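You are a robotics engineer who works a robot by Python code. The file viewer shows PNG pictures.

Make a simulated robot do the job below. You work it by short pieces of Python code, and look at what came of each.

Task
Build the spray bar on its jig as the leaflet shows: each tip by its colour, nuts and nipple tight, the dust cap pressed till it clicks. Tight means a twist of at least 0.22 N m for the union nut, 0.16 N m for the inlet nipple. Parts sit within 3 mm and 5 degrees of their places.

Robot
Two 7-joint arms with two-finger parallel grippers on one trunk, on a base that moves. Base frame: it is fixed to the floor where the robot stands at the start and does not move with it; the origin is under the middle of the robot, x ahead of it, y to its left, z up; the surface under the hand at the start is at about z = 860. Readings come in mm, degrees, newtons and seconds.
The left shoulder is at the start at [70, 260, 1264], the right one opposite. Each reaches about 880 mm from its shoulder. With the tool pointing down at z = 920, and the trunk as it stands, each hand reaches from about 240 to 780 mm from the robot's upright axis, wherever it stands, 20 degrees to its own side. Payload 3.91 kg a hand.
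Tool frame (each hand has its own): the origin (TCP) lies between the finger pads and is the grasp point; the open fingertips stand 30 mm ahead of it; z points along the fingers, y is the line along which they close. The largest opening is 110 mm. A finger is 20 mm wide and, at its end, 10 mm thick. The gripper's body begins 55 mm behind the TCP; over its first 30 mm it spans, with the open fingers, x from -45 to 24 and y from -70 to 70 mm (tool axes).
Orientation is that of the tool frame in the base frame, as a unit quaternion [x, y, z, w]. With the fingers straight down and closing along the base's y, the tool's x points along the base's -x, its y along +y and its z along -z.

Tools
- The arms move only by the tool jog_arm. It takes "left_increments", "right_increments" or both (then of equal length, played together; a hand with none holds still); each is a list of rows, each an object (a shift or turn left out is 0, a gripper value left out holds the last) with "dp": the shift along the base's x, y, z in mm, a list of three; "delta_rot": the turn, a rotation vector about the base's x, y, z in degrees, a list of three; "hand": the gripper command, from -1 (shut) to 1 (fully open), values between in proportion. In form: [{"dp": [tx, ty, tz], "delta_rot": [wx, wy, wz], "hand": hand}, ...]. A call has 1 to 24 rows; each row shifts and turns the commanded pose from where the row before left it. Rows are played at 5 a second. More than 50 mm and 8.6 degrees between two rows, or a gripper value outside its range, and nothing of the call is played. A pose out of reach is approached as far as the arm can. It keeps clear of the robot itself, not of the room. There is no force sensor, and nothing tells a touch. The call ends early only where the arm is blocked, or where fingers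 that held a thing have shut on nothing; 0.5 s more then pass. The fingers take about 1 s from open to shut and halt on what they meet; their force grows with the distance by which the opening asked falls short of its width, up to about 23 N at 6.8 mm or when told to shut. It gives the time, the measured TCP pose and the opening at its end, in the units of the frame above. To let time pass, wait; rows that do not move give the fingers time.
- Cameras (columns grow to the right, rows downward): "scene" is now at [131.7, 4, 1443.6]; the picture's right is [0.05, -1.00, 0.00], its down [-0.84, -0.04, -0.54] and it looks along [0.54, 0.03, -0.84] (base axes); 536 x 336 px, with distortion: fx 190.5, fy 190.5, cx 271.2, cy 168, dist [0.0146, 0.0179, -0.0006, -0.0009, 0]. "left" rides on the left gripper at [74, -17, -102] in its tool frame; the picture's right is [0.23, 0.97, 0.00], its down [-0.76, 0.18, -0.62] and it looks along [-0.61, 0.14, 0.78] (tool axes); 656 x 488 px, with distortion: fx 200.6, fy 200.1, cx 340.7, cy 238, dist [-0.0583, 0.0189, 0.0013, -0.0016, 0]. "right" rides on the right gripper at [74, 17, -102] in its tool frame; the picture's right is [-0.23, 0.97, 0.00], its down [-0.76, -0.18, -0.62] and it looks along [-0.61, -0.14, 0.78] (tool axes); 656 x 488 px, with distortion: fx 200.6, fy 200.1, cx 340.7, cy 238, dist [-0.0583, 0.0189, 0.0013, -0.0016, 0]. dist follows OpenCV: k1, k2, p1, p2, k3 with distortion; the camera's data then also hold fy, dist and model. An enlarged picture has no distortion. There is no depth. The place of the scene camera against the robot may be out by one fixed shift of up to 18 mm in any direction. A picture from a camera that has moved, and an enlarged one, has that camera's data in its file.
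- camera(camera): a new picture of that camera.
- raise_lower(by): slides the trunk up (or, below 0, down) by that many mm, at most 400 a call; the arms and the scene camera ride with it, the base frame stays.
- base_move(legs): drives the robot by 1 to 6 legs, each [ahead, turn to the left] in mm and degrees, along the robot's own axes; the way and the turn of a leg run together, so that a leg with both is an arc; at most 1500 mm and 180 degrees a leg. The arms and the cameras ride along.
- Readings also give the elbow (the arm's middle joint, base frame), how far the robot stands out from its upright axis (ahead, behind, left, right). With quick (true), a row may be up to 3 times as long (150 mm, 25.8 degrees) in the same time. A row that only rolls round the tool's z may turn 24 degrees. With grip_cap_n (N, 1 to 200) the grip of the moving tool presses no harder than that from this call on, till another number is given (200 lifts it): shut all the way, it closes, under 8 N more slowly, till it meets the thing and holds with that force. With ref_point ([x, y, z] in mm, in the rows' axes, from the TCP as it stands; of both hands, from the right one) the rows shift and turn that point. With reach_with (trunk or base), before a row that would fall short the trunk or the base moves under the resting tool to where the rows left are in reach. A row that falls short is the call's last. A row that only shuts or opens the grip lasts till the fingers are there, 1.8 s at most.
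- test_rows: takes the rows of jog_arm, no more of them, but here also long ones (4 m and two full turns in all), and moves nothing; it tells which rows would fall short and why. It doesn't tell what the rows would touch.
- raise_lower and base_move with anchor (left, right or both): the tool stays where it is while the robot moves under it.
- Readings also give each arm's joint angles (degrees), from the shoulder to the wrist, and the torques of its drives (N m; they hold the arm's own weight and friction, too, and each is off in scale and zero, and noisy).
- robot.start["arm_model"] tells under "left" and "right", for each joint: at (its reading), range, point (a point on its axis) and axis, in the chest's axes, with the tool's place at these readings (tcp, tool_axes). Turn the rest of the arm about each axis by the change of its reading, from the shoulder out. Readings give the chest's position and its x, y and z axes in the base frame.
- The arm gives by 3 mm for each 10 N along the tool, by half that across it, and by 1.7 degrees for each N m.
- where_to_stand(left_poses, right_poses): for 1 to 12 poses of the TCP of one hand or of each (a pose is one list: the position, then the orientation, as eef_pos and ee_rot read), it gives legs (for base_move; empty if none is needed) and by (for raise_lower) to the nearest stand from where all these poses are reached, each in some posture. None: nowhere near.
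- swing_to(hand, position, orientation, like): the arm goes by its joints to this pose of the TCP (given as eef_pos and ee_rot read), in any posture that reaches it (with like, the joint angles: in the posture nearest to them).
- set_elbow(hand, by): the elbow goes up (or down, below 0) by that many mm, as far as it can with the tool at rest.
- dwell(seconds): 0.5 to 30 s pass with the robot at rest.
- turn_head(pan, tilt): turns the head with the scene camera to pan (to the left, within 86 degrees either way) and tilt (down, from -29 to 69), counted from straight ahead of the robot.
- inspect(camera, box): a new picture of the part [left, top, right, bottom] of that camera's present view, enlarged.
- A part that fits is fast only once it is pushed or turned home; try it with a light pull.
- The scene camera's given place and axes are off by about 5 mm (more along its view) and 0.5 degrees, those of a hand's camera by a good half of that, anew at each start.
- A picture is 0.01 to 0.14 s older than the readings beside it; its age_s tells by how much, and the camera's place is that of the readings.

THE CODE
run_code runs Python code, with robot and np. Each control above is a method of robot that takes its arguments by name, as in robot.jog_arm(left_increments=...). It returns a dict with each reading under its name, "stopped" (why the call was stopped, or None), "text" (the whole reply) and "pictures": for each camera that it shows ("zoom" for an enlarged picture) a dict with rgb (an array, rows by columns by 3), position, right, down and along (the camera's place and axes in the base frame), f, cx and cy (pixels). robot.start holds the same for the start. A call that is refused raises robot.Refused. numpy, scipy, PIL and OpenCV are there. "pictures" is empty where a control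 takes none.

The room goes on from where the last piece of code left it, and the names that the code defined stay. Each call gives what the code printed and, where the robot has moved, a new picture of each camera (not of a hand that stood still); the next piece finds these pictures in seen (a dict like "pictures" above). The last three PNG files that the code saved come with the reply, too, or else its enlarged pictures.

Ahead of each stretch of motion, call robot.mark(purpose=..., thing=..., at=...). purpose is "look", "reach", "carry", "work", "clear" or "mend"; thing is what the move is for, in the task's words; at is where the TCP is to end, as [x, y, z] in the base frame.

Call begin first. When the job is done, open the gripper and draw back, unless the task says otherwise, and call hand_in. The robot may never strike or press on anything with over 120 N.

Request:
begin()

```text
The code runs in /workdir/runs/start0.
t: 0.0
left_eef_pos: [465.4, 353.6, 1134.9]
left_ee_rot: [0.0, 1.0, 0.0, 0.001]
left_opening: 110.0
left_joint angles: [125.3, 48.7, -114.2, 114.5, -83.6, 21.9, 152.2]
left_joint torques: [16.25, -4.21, 6.85, -3.86, 0.1, -0.25, -0.1]
left_elbow: [299.1, 526.0, 1410.2]
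right_eef_pos: [313.7, -42.9, 1189.4]
right_ee_rot: [0.0, 1.0, 0.0, 0.0]
right_opening: 110.0
right_joint angles: [118.1, 6.1, -74.7, 130.8, -83.6, 32.5, -139.6]
right_joint torques: [16.9, 1.97, 4.76, -3.49, 0.13, 0.02, -0.07]
right_elbow: [400.5, -273.9, 1452.0]
trunk travel left (down, up): [-774.0, 166.0]
robot x, y, heading: [-0.8, -0.9, -0.1]
stands out: [518.0, 284.0, 602.0, 349.0]
chest position: [-0.2, 0.5, 1263.7]
chest axes: [[1.0, 0.0, -0.0002], [0.0, 1.0, -0.0002], [0.0002, 0.0002, 1.0]]
head pan, tilt: [2.7, 57.1]
at 0 s; pictures: scene, right, left
```

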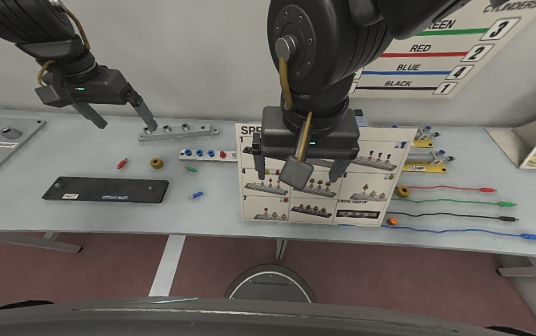

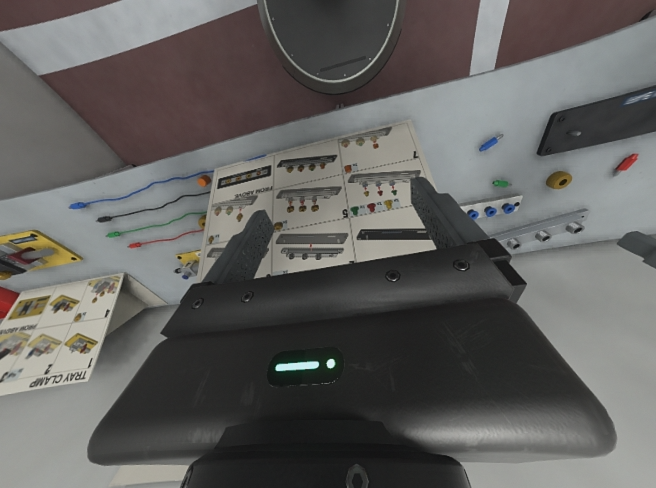

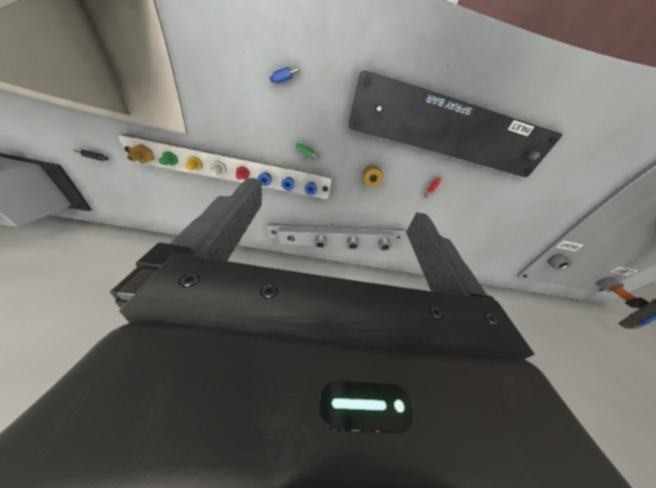

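```python
import numpy as np, cv2
from PIL import Image
print(robot.start.keys())
print(robot.start['arm_model'])
def save(p,name,scale=1):
    im=Image.fromarray(p['rgb'] if isinstance(p,dict) else p)
    if scale!=1: im=im.resize((int(im.width*scale),int(im.height*scale)),Image.LANCZOS)
    im.save(name)
def zoom(cam,box,name=None,rot=False):
    r=robot.inspect(camera=cam,box=box)
    p=r['pictures']['zoom']
    if name:
        a=p['rgb']
        if rot: a=a[::-1,::-1]
        save(np.ascontiguousarray(a),name)
    return p
p=zoom('scene',[225,110,425,235],'a.png')
print({k:(v if k!='rgb' else v.shape) for k,v in p.items()})
p=zoom('right',[190,110,440,290],'b.png',True)
p=zoom('left',[60,40,360,265],'c.png',True)
```

```text
dict_keys(['stopped', 'text', 't', 'left_eef_pos', 'left_ee_rot', 'left_opening', 'left_joint angles', 'left_joint torques', 'left_elbow', 'right_eef_pos', 'right_ee_rot', 'right_opening', 'right_joint angles', 'right_joint torques', 'right_elbow', 'trunk travel left (down, up)', 'robot x, y, heading', 'stands out', 'chest position', 'chest axes', 'head pan, tilt', 'pictures', 'arm_model'])
{'left': {'at': [125.26, 48.65, -114.15, 114.55, -83.65, 21.86, 152.23], 'range': [[-66.0, 170.0], [-23.0, 147.0], [-147.0, 147.0], [2.0, 144.0], [-84.0, 84.0], [-115.0, 115.0], [-172.0, 172.0]], 'point': [[69.8, 187.6, 0.1], [69.8, 260.0, 0.1], [131.0, 345.2, 43.4], [298.6, 525.3, 146.4], [439.9, 339.1, 134.1], [465.5, 352.6, 62.2], [465.5, 352.6, 7.2]], 'axis': [[0.0, -1.0, -0.0002], [-0.5774, -0.0001, 0.8165], [-0.5393, -0.7507, -0.3816], [0.2761, 0.2704, -0.9223], [-0.8211, -0.4324, -0.3726], [-0.4659, 0.8848, 0.0], [-0.0002, -0.0001, 1.0]], 'slides': [False, False, False, False, False, False, False], 'tcp': [465.5, 352.6, -127.8], 'tool_axes': [[-1.0, 0.0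, -0.0002], [0.0, 1.0, 0.0001], [0.0002, 0.0001, -1.0]]}, 'right': {'at': [118.07, 6.1, -74.71, 130.82, -83.65, 32.53, -139.6], 'range': [[-66.0, 170.0], [-23.0, 147.0], [-147.0, 147.0], [2.0, 144.0], [-84.0, 84.0], [-115.0, 115.0], [-172.0, 172.0]], 'point': [[69.8, -188.0, 0.1], [69.8, -260.3, 0.0], [169.4, -272.4, 53.2], [400.7, -270.9, 185.9], [281.6, -69.3, 180.9], [313.4, -42.3, 115.6], [313.4, -42.3, 60.6]], 'axis': [[0.0, -1.0, -0.0002], [0.4707, 0.0001, -0.8823], [0.8773, -0.1064, 0.468], [-0.4788, -0.2624, 0.8378], [0.6419, 0.5464, 0.538], [-0.6482, 0.7615, 0.0001], [0.0001, 0.0002, -1.0]], 'slides': [False, False, False, False, False, False, False], 'tcp': [313.4, -42.3, -74.4], 'tool_axes': [[-1.0, -0.0001, -0.0001], [-0.0001, 1.0, 0.0002], [0.0001, 0.0002, -1.0]]}}
{'position': array([ 131.7,    4. , 1443.6]), 'right': array([ 4.640e-02, -9.989e-01,  1.000e-04]), 'down': array([-0.8391, -0.039 , -0.5426]), 'along': array([ 0.5421,  0.025 , -0.84  ]), 'f': 507.0, 'cx': 127.6, 'cy': 153.8, 'age_s': 0.025, 'rgb': (332, 536, 3)}
at 0 s; pictures: a.png, b.png, c.png
```

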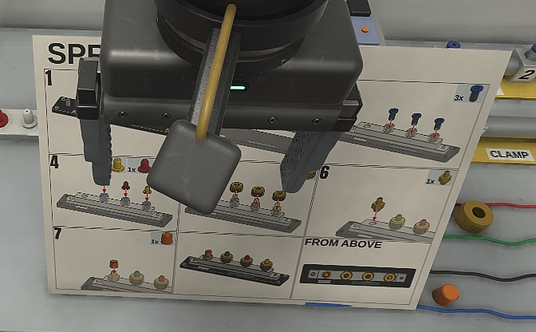

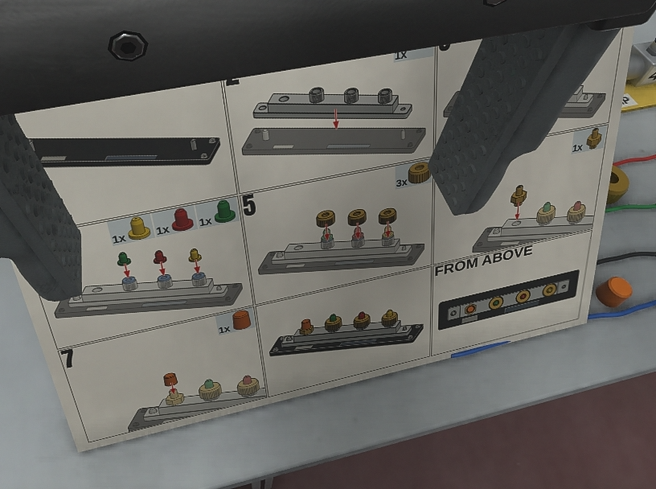

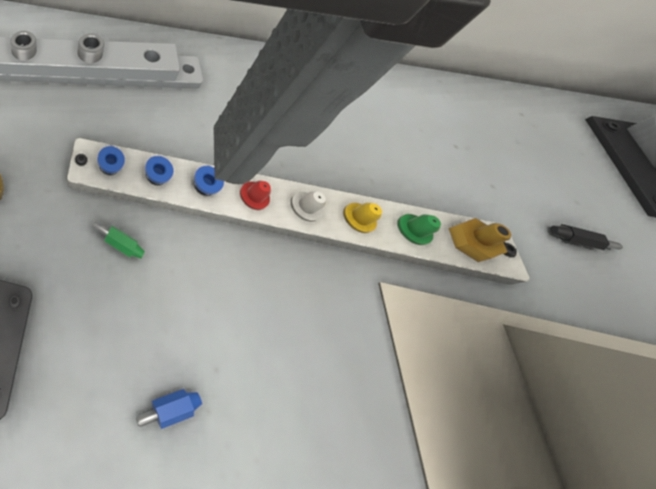

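```python
p=zoom('scene',[20,100,250,240],'a.png')
p=zoom('scene',[360,110,536,250],'b.png')
p=zoom('left',[320,50,590,252],'c.png',True)
```

```text
at 0 s; pictures: a.png, b.png, c.png
```

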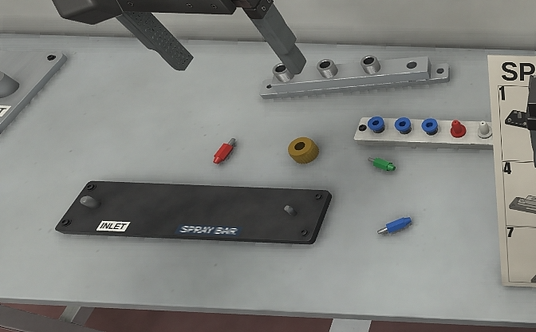

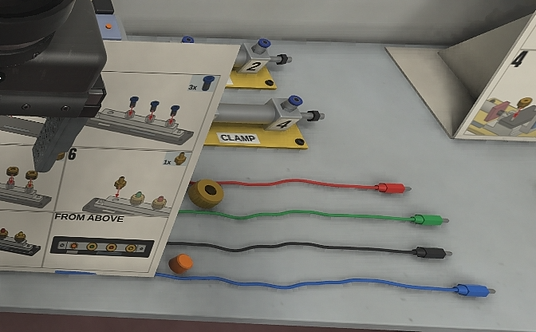

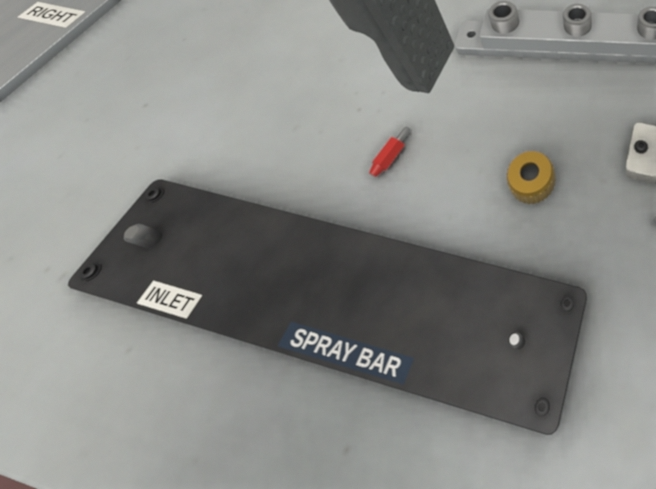

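```python
p=zoom('right',[330,150,430,225],'a.png',True)
p=zoom('right',[260,205,360,280],'b.png',True)
p=zoom('right',[255,140,355,215],'c.png',True)
```

```text
at 0 s; pictures: a.png, b.png, c.png
```

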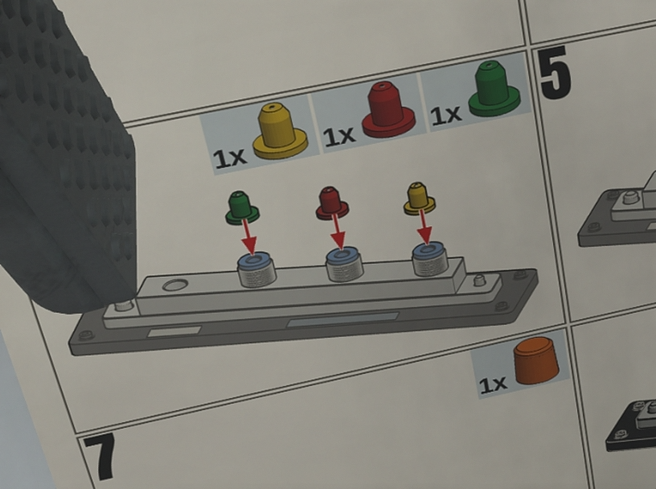

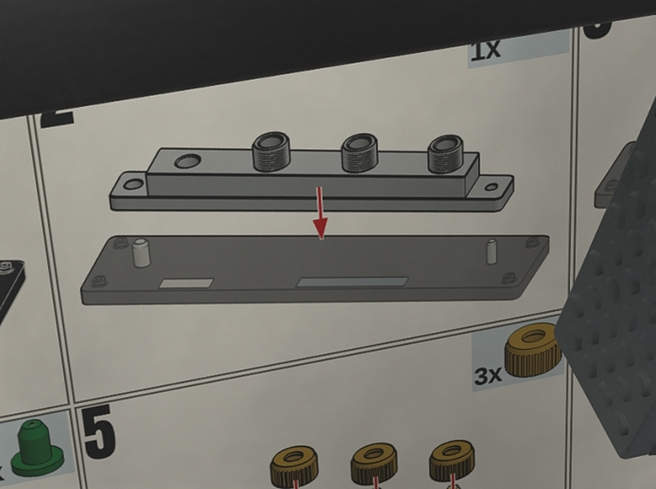

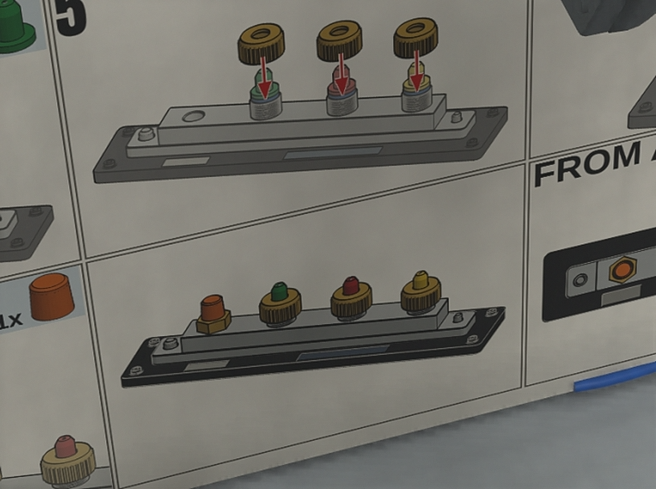

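```python
p=zoom('right',[185,150,285,225],'a.png',True)
p=zoom('scene',[335,125,425,185],'b.png')
p=zoom('right',[60,140,260,290],'c.png',True)
```

```text
at 0 s; pictures: a.png, b.png, c.png
```

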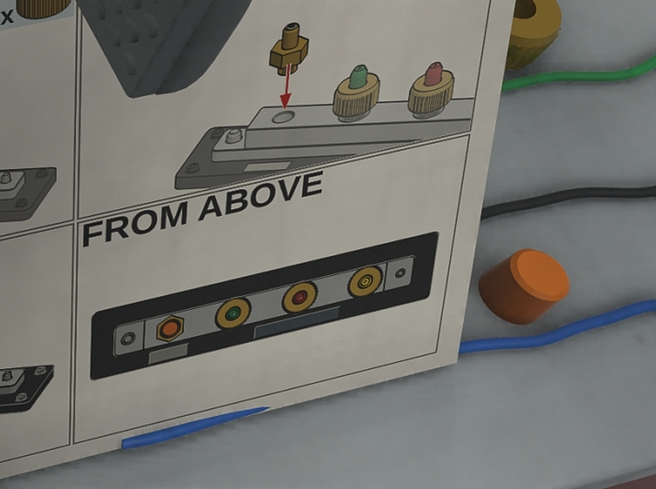

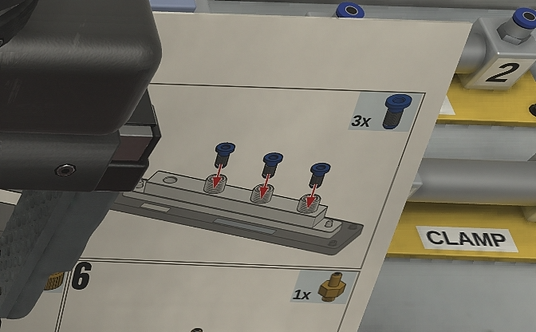

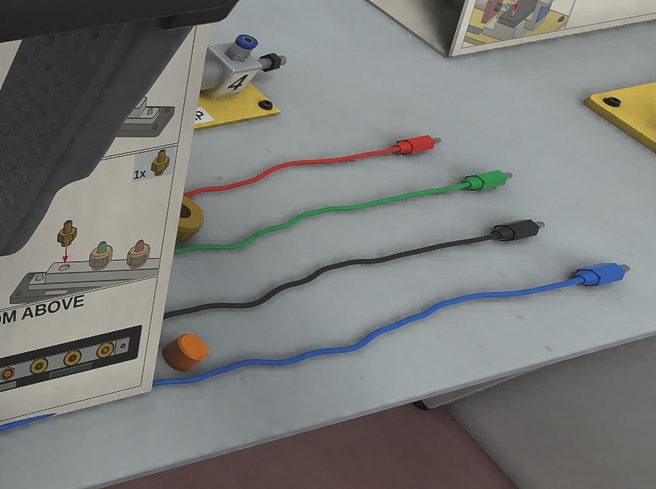

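```python
p=zoom('left',[0,0,260,250],'a.png',True)
p=zoom('left',[110,110,230,200],'b.png',True)
p=zoom('left',[255,170,415,290],'c.png',True)
```

```text
at 0 s; pictures: a.png, b.png, c.png
```

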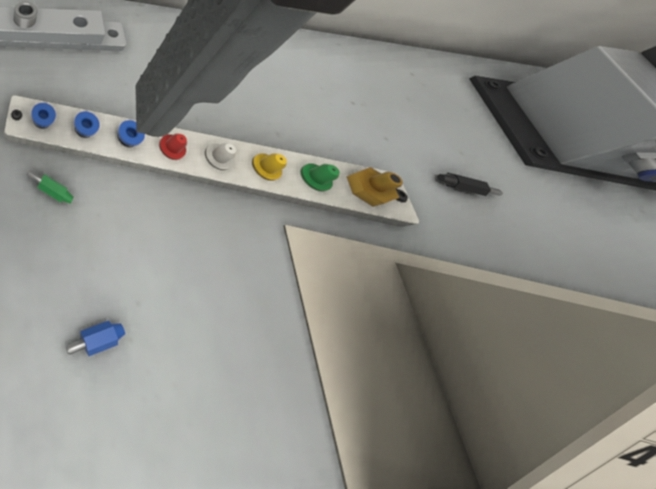

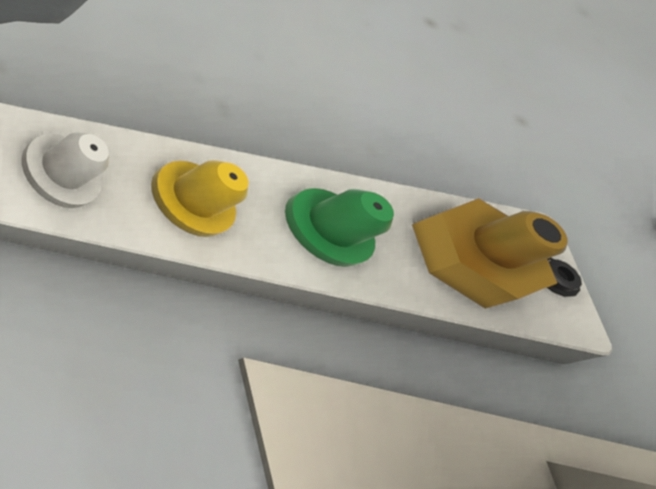

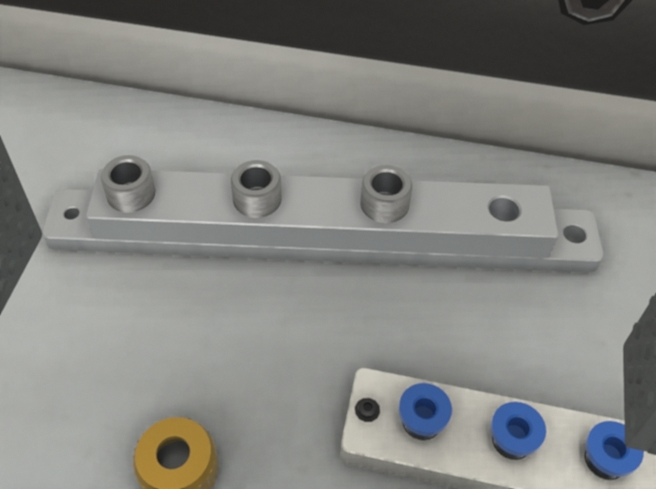

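```python
from scipy.spatial.transform import Rotation as Rot
np.set_printoptions(precision=2,suppress=True,linewidth=160)
S=robot.start['pictures']
for c in S: print(c,{k:(v if k!='rgb' else v.shape) for k,v in S[c].items()})
def ray(p,u,v):
    if 'dist' in p and p['dist'] is not None:
        K=np.array([[p['f'],0,p['cx']],[0,p.get('fy',p['f']),p['cy']],[0,0,1.]])
        xy=cv2.undistortPointsIter(np.array([[[u,v]]],float),K,np.array(p['dist'],float),None,None,(3,100,1e-9))[0,0]
    else:
        xy=np.array([(u-p['cx'])/p['f'],(v-p['cy'])/p['f']])
    d=xy[0]*np.array(p['right'])+xy[1]*np.array(p['down'])+np.array(p['along'])
    return np.array(p['position'],float),d/np.linalg.norm(d)
def onz(p,u,v,z):
    o,d=ray(p,u,v); return o+d*(z-o[2])/d[2]
def tri(obs):
    A=np.zeros((3,3));b=np.zeros(3);R=[]
    for p,u,v in obs:
        o,d=ray(p,u,v);M=np.eye(3)-np.outer(d,d);A+=M;b+=M@o;R.append((o,M))
    x=np.linalg.solve(A,b)
    return x,[round(float(np.linalg.norm(M@(x-o))),2) for o,M in R]
def proj(p,X):
    X=np.atleast_2d(X)-np.array(p['position'])
    c=np.stack([X@p['right'],X@p['down'],X@p['along']],1)
    if 'dist' in p and p['dist'] is not None:
        K=np.array([[p['f'],0,p['cx']],[0,p.get('fy',p['f']),p['cy']],[0,0,1.]])
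        return cv2.projectPoints(c,np.zeros(3),np.zeros(3),K,np.array(p['dist'],float))[0][:,0]
    return np.stack([c[:,0]/c[:,2]*p['f']+p['cx'],c[:,1]/c[:,2]*p['f']+p['cy']],1)
print('nut1',tri([(S['scene'],156.5,162),(S['left'],373,177),(S['right'],561,181)]))
print('nut1 LR',tri([(S['left'],373,177),(S['right'],561,181)]))
print('blueplug',tri([(S['scene'],197,195),(S['left'],283,74),(S['right'],489,144)]))
print('str1',tri([(S['scene'],188,152),(S['left'],311,188),(S['right'],509,208)]))
for n,(u,v),z in [('jigA',(56,177),868),('jigB',(168,180),868),('jigC',(161,202),868),('jigD',(42,198),868),('nut2',(403,191),872),('cap',(392,220),875),('leafBL',(242,221),860),('leafBR',(381,226),860),('tableFL',(0,230),860),('tableFR',(535,256),860),('tableB',(100,117),860),('tableB',(450,126),860)]:
    print(n,onz(S['scene'],u,v,z))
print('leaf BL',tri([(S['scene'],242,221),(S['right'],412,120)]))
print('leaf BR',tri([(S['scene'],381,226),(S['right'],214,169)]))
print('cap',tri([(S['scene'],392,220),(S['right'],203,182)]))
for n,(u,v),z in [('nip',(138,153),885),('green',(168,158),885),('yel',(193,163),885),('red',(243,173),885),('s3',(265,178),880),('s2',(288,184),880),('s1',(311,188),880),('stand corner',(185,134),860),('bar in',(273,233),868),('bar out',(398,238),868),('pin small',(379,108),880),('pin big',(534,156),880)]:
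    print(n,onz(S['left'],u,v,z))
```

```text
scene {'position': array([ 131.7,    4. , 1443.6]), 'right': array([ 0.05, -1.  ,  0.  ]), 'down': array([-0.84, -0.04, -0.54]), 'along': array([ 0.54,  0.03, -0.84]), 'f': 190.5, 'cx': 271.2, 'cy': 168.0, 'fy': 190.5, 'dist': array([ 0.01,  0.02, -0.  , -0.  ,  0.  ]), 'model': 'radial', 'age_s': 0.025, 'rgb': (336, 536, 3)}
right {'position': array([ 240.4,  -25.7, 1291.8]), 'right': array([0.23, 0.97, 0.  ]), 'down': array([ 0.76, -0.18,  0.62]), 'along': array([ 0.61, -0.14, -0.78]), 'f': 200.6, 'cx': 340.7, 'cy': 238.0, 'fy': 200.1, 'dist': array([-0.06,  0.02,  0.  , -0.  ,  0.  ]), 'model': 'radial', 'age_s': 0.039, 'rgb': (488, 656, 3)}
left {'position': array([ 392.5,  335.5, 1238. ]), 'right': array([-0.23,  0.97, -0.  ]), 'down': array([0.76, 0.18, 0.62]), 'along': array([ 0.61,  0.14, -0.78]), 'f': 200.6, 'cx': 340.7, 'cy': 238.0, 'fy': 200.1, 'dist': array([-0.06,  0.02,  0.  , -0.  ,  0.  ]), 'model': 'radial', 'age_s': 0.044, 'rgb': (488, 656, 3)}
nut1 (array([516.45, 431.83, 868.33]), [9.92, 5.09, 4.92])
nut1 LR (array([519.72, 427.91, 868.8 ]), [0.04, 0.04])
blueplug (array([396.63, 253.62, 863.47]), [11.51, 4.9, 6.79])
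str1 (array([555.49, 320.77, 885.5 ]), [11.28, 6.22, 5.86])
jigA [433.37 738.27 868.  ]
jigB [437.57 372.64 868.  ]
jigC [357.22 367.23 868.  ]
jigD [358.37 728.2  868.  ]
nut2 [ 430.68 -415.68  872.  ]
cap [ 329.97 -349.52  875.  ]
leafBL [309.51 102.34 860.  ]
leafBR [ 314.78 -320.6   860.  ]
tableFL [265.03 772.24 860.  ]
tableFR [ 263.89 -687.64  860.  ]
tableB [732.93 763.09 860.  ]
tableB [ 748.38 -707.09  860.  ]
leaf BL (array([344.14, 122.29, 753.48]), [2.8, 2.8])
leaf BR (array([ 317.23, -321.71,  865.77]), [5.18, 5.18])
cap (array([ 330.99, -346.24,  887.67]), [5.98, 5.98])
nip [561.31  14.07 885.  ]
green [559.26  63.16 885.  ]
yel [559.23 105.16 885.  ]
red [559.21 192.27 885.  ]
s3 [562.66 230.24 880.  ]
s2 [565.27 273.12 880.  ]
s1 [563.72 316.73 880.  ]
stand corner [519.88  85.59 860.  ]
bar in [700.57 245.29 868.  ]
bar out [648.4  534.09 868.  ]
pin small [408.42 399.17 880.  ]
pin big [408.82 692.84 880.  ]
at 0 s; pictures: none, as the robot has not moved
```

```python
p=zoom('left',[0,70,160,240],'a.png',True)
p=zoom('scene',[330,95,470,185],'b.png')
p=zoom('left',[500,150,656,340],'c.png',True)
for uv in [(0,112),(0,155),(50,162),(88,210),(93,154)]:
    print(uv,onz(S['left'],*uv,860))
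print('leaf TL',[onz(S['scene'],235,123,z) for z in (1050,1100,1130,1150)])
print('leaf TR',[onz(S['scene'],416,128,z) for z in (1050,1100,1130,1150)])
```

```text
(0, 112) [ 556.68 -181.91  860.  ]
(0, 155) [ 636.33 -238.67  860.  ]
(50, 162) [ 629.59 -172.32  860.  ]
(88, 210) [ 734.76 -167.41  860.  ]
(93, 154) [594.04 -90.22 860.  ]
leaf TL [array([ 535.75,  127.54, 1050.  ]), array([ 484.42,  111.85, 1100.  ]), array([ 453.63,  102.43, 1130.  ]), array([ 433.1 ,   96.15, 1150.  ])]
leaf TR [array([ 537.47, -383.25, 1050.  ]), array([ 485.93, -334.06, 1100.  ]), array([ 455.  , -304.54, 1130.  ]), array([ 434.38, -284.86, 1150.  ])]
at 0 s; pictures: a.png, b.png, c.png
```

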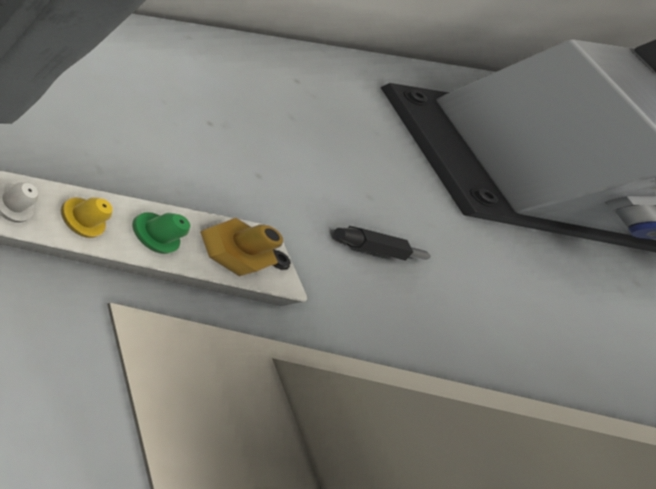

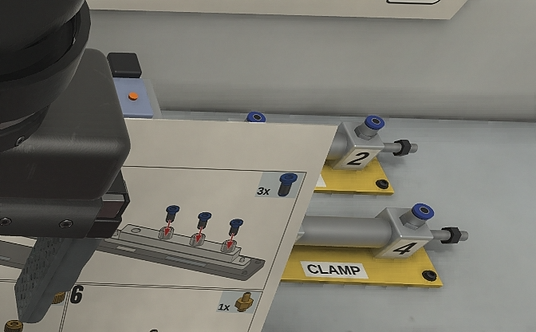

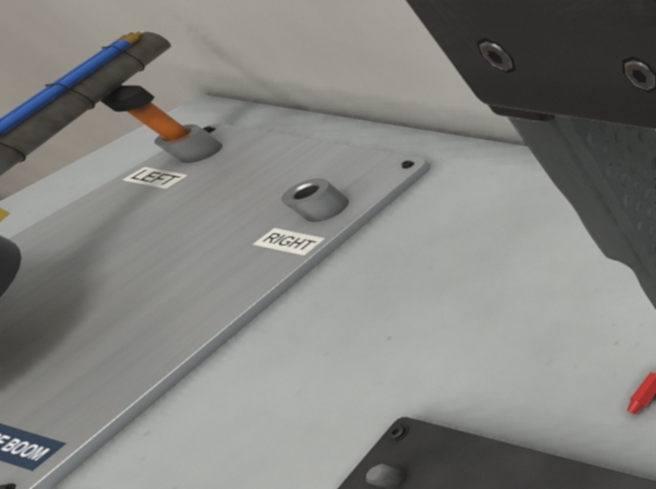

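```python
p=zoom('right',[0,170,220,335],'a.png',True)
p=zoom('right',[150,200,240,290],'b.png',True)
p=zoom('left',[0,0,200,150],'c.png',True)
pst=p
```

```text
at 0 s; pictures: a.png, b.png, c.png
```

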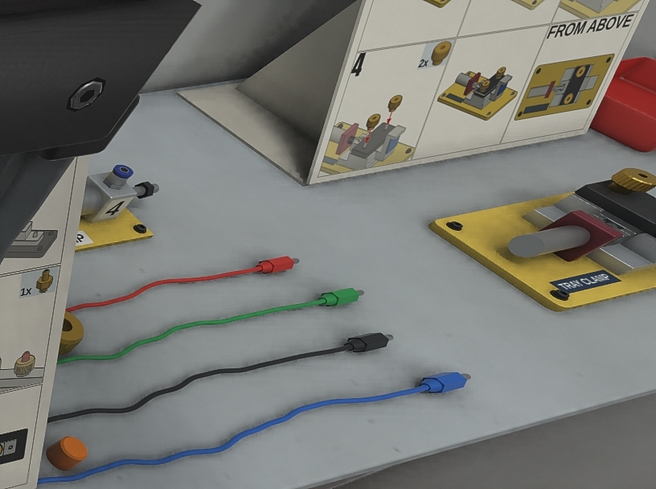

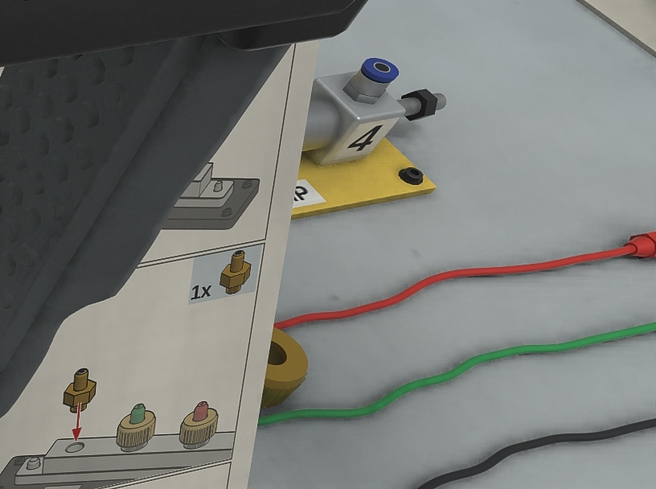

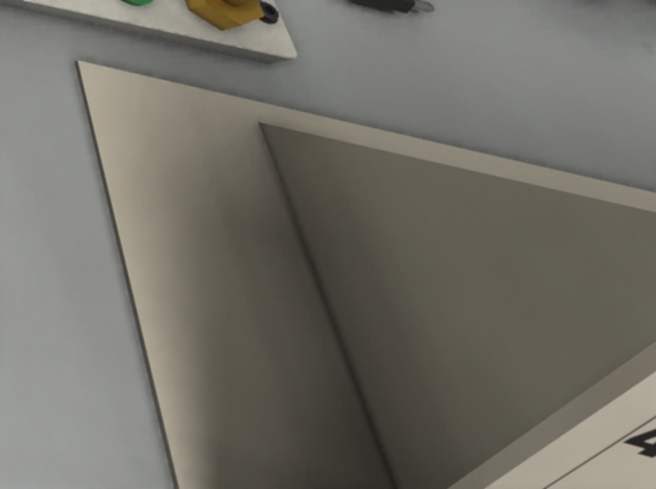

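```python
p=zoom('scene',[0,0,220,140],'a.png')
p=zoom('scene',[200,0,440,200],'b.png')
p=zoom('scene',[436,100,536,200],'c.png')
```

```text
at 0 s; pictures: a.png, b.png, c.png
```

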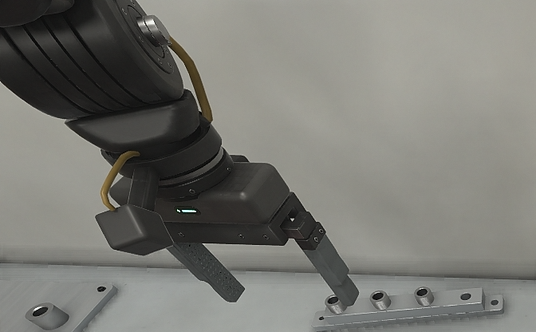

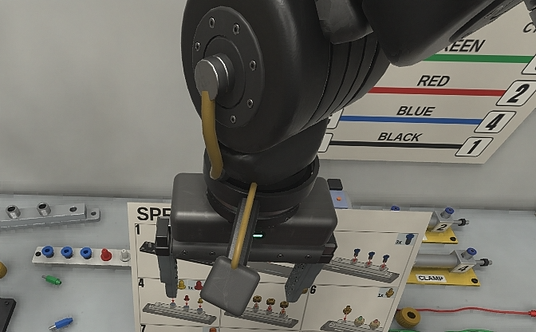

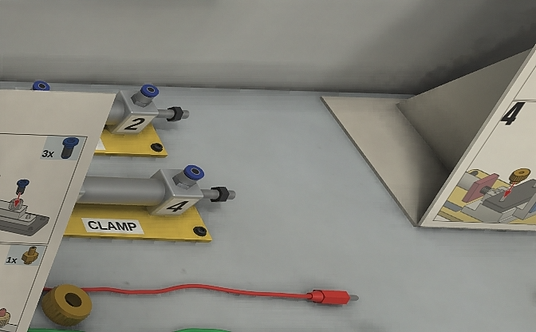

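```python
import pickle,time
from PIL import ImageDraw
LOG=[]
def shot(cam,box=None):
    r=robot.inspect(camera=cam,box=[int(b) for b in box]) if box is not None else robot.camera(camera=cam)
    p=dict(r['pictures']['zoom' if box is not None else cam]); p['cam']=cam; p['box']=box
    p['st']=ST
    LOG.append(p); p['id']=len(LOG)-1
    return p
ST={k:v for k,v in robot.start.items() if k not in('pictures','arm_model')}
r=robot.inspect(camera='left',box=[180,160,290,242]); print(r['text']); print(r.keys())
print({k:(repr(v.tolist()) if hasattr(v,'tolist') and k!='rgb' else (v if k!='rgb' else v.shape)) for k,v in r['pictures']['zoom'].items()})
f1=shot('left',[180,165,290,247]); f2=shot('left',[385,200,495,282])
save(f1,'a.png',1.5); save(f2,'b.png',1.5)
for uv,z in [((263,107),1300),((352,107),1300),((253,137),1250),((359,150),1250),((256,178),1160),((335,181),1160),((279,180),1290),((313,168),1300)]:
    print(uv,onz(S['scene'],*uv,z)-np.array(ST['right_eef_pos']))
```

```text
5.69 times; it has an f, cx and cy of its own
dict_keys(['stopped', 'text', '5.69 times; it has an f, cx and cy of its own', 'pictures'])
{'position': '[392.5, 335.5, 1238.0]', 'right': '[-0.2267, 0.974, -0.0011]', 'down': '[0.7619, 0.178, 0.6227]', 'along': '[0.6067, 0.1403, -0.7825]', 'f': 1141.4, 'cx': 945.1, 'cy': 464.1, 'age_s': 0.044, 'rgb': (489, 656, 3)}
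(263, 107) [ -7.92  64.19 110.6 ]
(352, 107) [ -3.6  -35.83 110.6 ]
(253, 137) [-8.42 79.52 60.6 ]
(359, 150) [-24.37 -58.71  60.6 ]
(256, 178) [-20.57  80.41 -29.4 ]
(335, 181) [-20.19 -53.96 -29.4 ]
(279, 180) [-95.7   43.67 100.6 ]
(313, 168) [-87.59  13.71 110.6 ]
at 0 s; pictures: a.png, b.png
```

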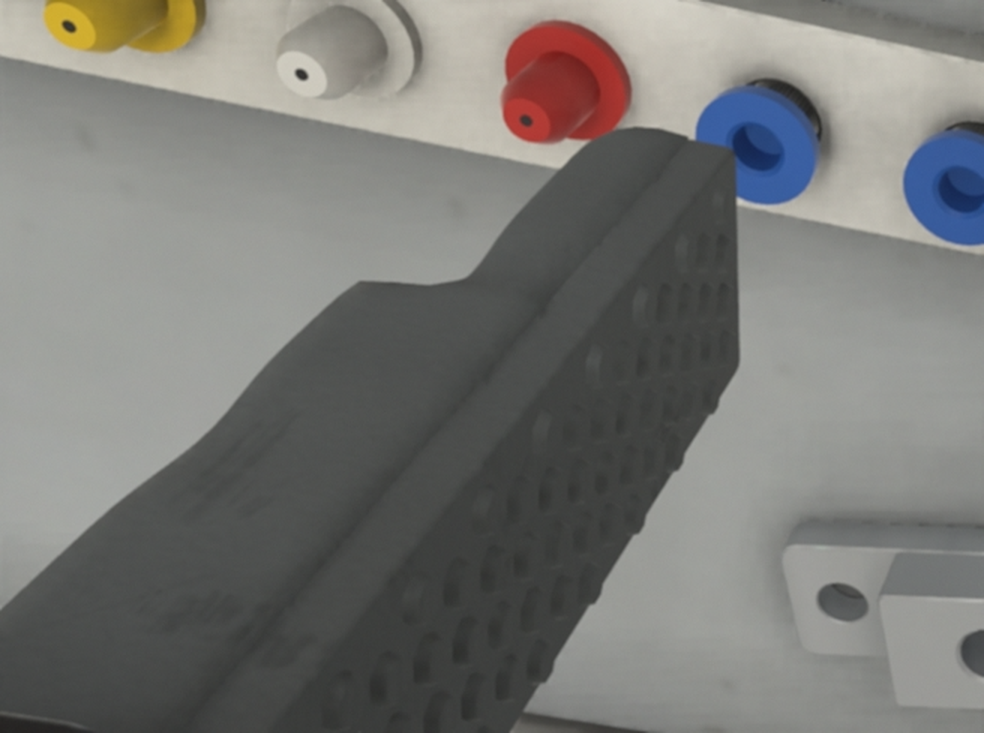

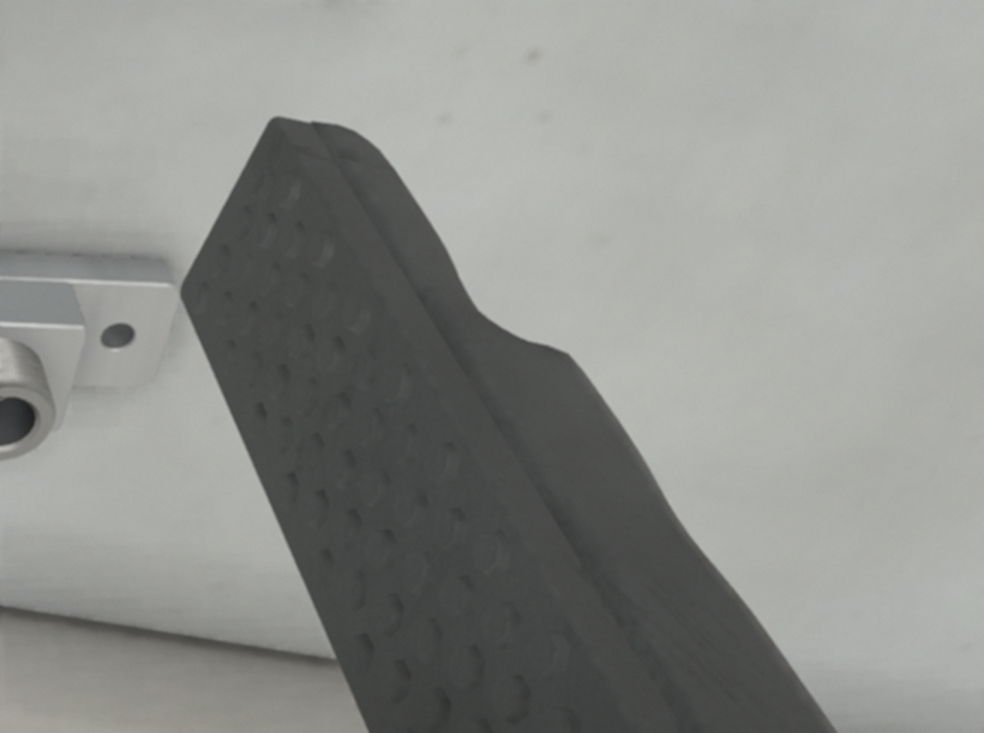

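```python
def toolT(st,h):
    return np.array(st[h+'_eef_pos'],float),Rot.from_quat(st[h+'_ee_rot']).as_matrix()
def totool(p,h=None):
    h=h or p['cam']; t,R=toolT(p['st'],h)
    q=dict(p); q['position']=R.T@(np.array(p['position'])-t)
    for k in('right','down','along'): q[k]=R.T@np.array(p[k])
    return q
q1=totool(f1);q2=totool(f2)
print(q1['position'],q1['right'],q1['down'],q1['along'])
def onax(p,u,v,ax,val):
    o,d=ray(p,u,v); return o+d*(val-o[ax])/d[ax]
for q,pts,y in [(q1,[(735,149),(740,366)],-55),(q2,[(273,115),(179,291)],55)]:
    for u,v in pts: print(onax(q,u/1.5,v/1.5,2,30),onax(q,u/1.5,v/1.5,1,y))
for u,v in [(640,127),(590,145),(470,278),(360,282),(205,438),(0,610)]: print('outer',onax(q1,u/1.5,v/1.5,0,10))
for u,v in [(345,127),(380,150),(475,310),(570,352),(680,520),(835,730)]: print('outer',onax(q2,u/1.5,v/1.5,0,10))
b0=shot('left',[262,190,412,302]); j0=shot('left',[335,60,445,142]); j1=shot('left',[475,105,585,187])
t0a=shot('left',[230,140,340,222]); t0b=shot('left',[115,115,225,197]); n0=shot('left',[330,140,440,222])
save(b0,'a.png',1.5); save(j0,'b.png',1.5); save(j1,'c.png',1.5)
```

```text
[  72.69  -18.1  -103.25] [0.23 0.97 0.  ] [-0.76  0.18 -0.62] [-0.61  0.14  0.78]
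[  7.68 -59.51  30.  ] [ 14.76 -55.    15.48]
[-12.5  -59.37  30.  ] [ -3.48 -55.    15.89]
[ 8.49 57.   30.  ] [10.2  55.   26.44]
[-11.75  57.14  30.  ] [-9.34 55.   26.21]
outer [ 10.   -65.24  25.54]
outer [ 10.   -67.24  20.85]
outer [ 10.   -66.74  -1.05]
outer [ 10.   -72.08  -4.09]
outer [ 10.   -71.56 -22.7 ]
outer [ 10.   -72.39 -38.55]
outer [10.   62.4  27.53]
outer [10.   64.66 24.53]
outer [10.   63.76  1.16]
outer [10.   70.3  -2.14]
outer [ 10.    69.72 -20.39]
outer [ 10.    70.5  -37.95]
at 0 s; pictures: a.png, b.png, c.png
```

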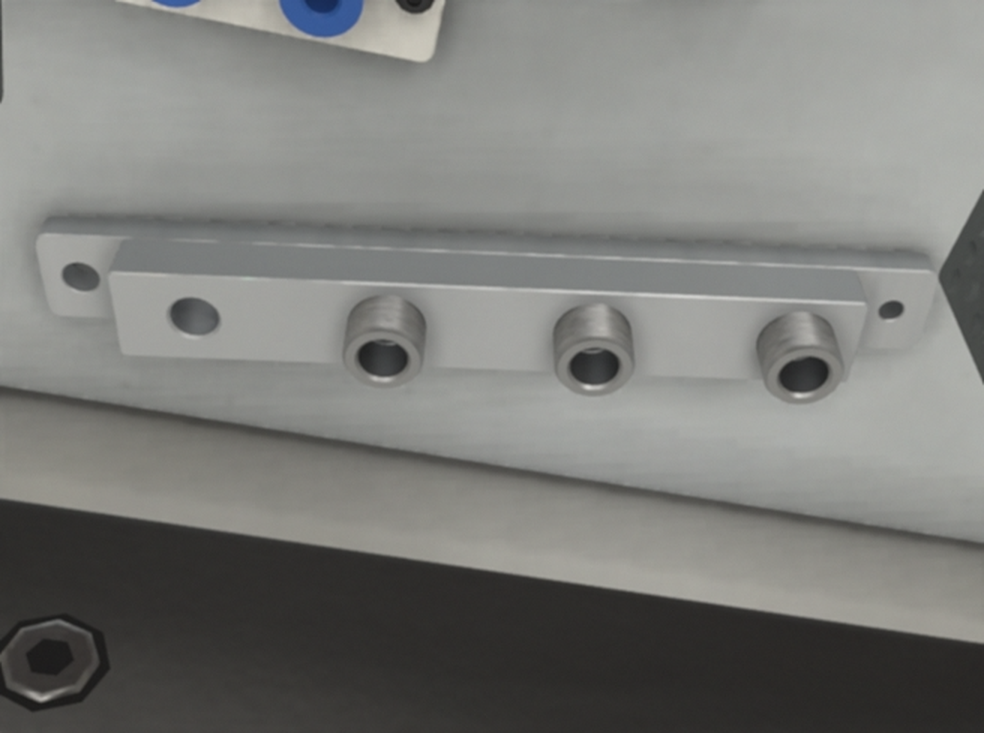

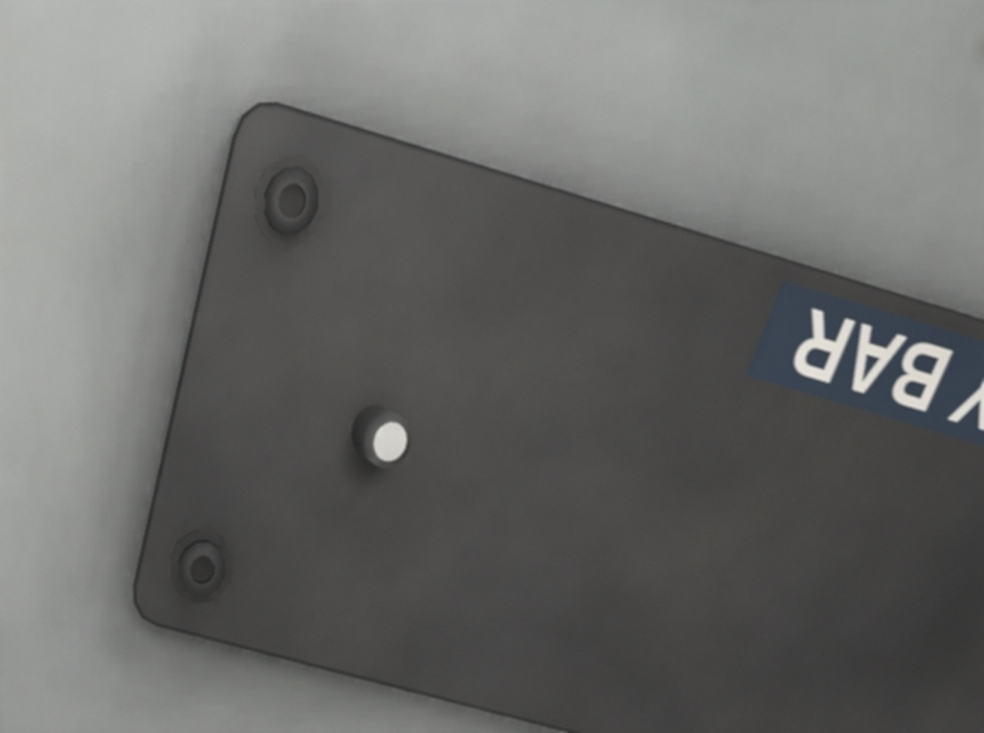

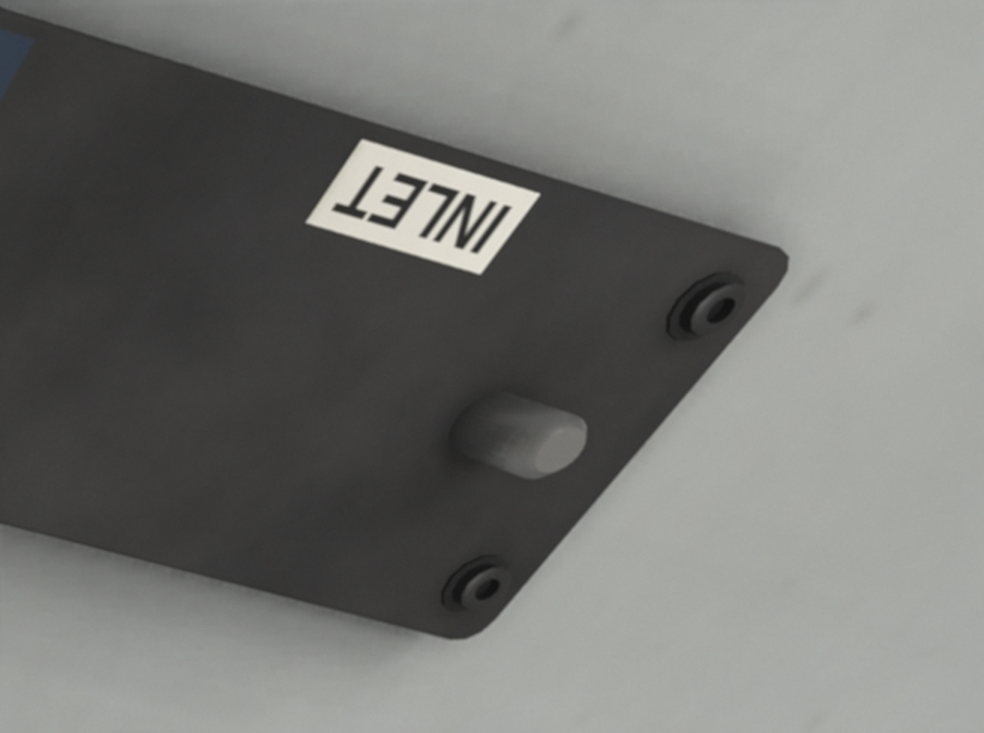

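```python
for u,v in [(0,388),(500,467),(984,546)]: print('back edge',onz(b0,u/1.5,v/1.5,860))
for n,u,v,z in [('hb',80,276,868),('hs',891,309,868),('port',194,316,888),('G',383,357,906),('R',594,365,906),('Y',803,373,906),('c1',110,271,888),('c2',866,303,888),('c3',122,354,888),('c4',848,381,888),('f1',38,233,868),('f2',938,270,868),('f3',52,316,868)]:
    print(n,onz(b0,u/1.5,v/1.5,z))
print('pinS',onz(j0,390/1.5,441/1.5,888),'pinB',onz(j1,561/1.5,450/1.5,888))
rb=shot('right',[490,180,600,262]); save(rb,'a.png',1.5)
rj=shot('right',[525,85,635,167]); save(rj,'b.png',1.5)
sb=shot('scene',[132,110,228,170]); save(sb,'c.png',1.8)
# gripper body width from hand camera
qq=totool(dict(S['left'],st=ST,cam='left'))
for uv in [(118,313),(534,354),(165,254),(490,297)]: print(uv,onax(qq,*uv,0,15),onax(qq,*uv,0,24))
qq=totool(dict(S['right'],st=ST,cam='right'))
for uv in [(88,455),(615,445),(160,335),(525,305)]: print(uv,onax(qq,*uv,0,15),onax(qq,*uv,0,24))
```

```text
back edge [767.31 215.28 860.  ]
back edge [765.28 415.43 860.  ]
back edge [764.61 631.23 860.  ]
hb [697.67 246.48 868.  ]
hs [645.77 534.59 868.  ]
port [689.86 290.14 888.  ]
G [677.9  355.84 906.  ]
R [665.15 426.   906.  ]
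Y [652.44 496.17 906.  ]
c1 [676.73 261.09 888.  ]
c2 [631.59 514.42 888.  ]
c3 [713.06 266.58 888.  ]
c4 [666.44 522.06 888.  ]
f1 [681.9 231.8 868. ]
f2 [625.49 543.75 868.  ]
f3 [718.68 236.9  868.  ]
pinS [408.59 398.07 888.  ] pinB [407.21 689.75 888.  ]
(118, 313) [ 15.   -63.47 -76.38] [ 24.   -56.39 -80.57]
(534, 354) [ 15.    66.89 -75.15] [ 24.    53.63 -79.54]
(165, 254) [ 15.   -66.07 -54.79] [ 24.   -58.59 -62.35]
(490, 297) [ 15.    64.21 -51.38] [ 24.    51.37 -59.47]
(88, 455) [ 15.   -62.34 -97.17] [ 24.   -50.06 -97.97]
(615, 445) [ 15.    51.95 -97.81] [ 24.    46.58 -98.52]
(160, 335) [ 15.   -68.33 -67.17] [ 24.   -55.12 -72.61]
(525, 305) [ 15.    56.38 -72.21] [ 24.    50.33 -76.87]
at 0 s; pictures: a.png, b.png, c.png
```

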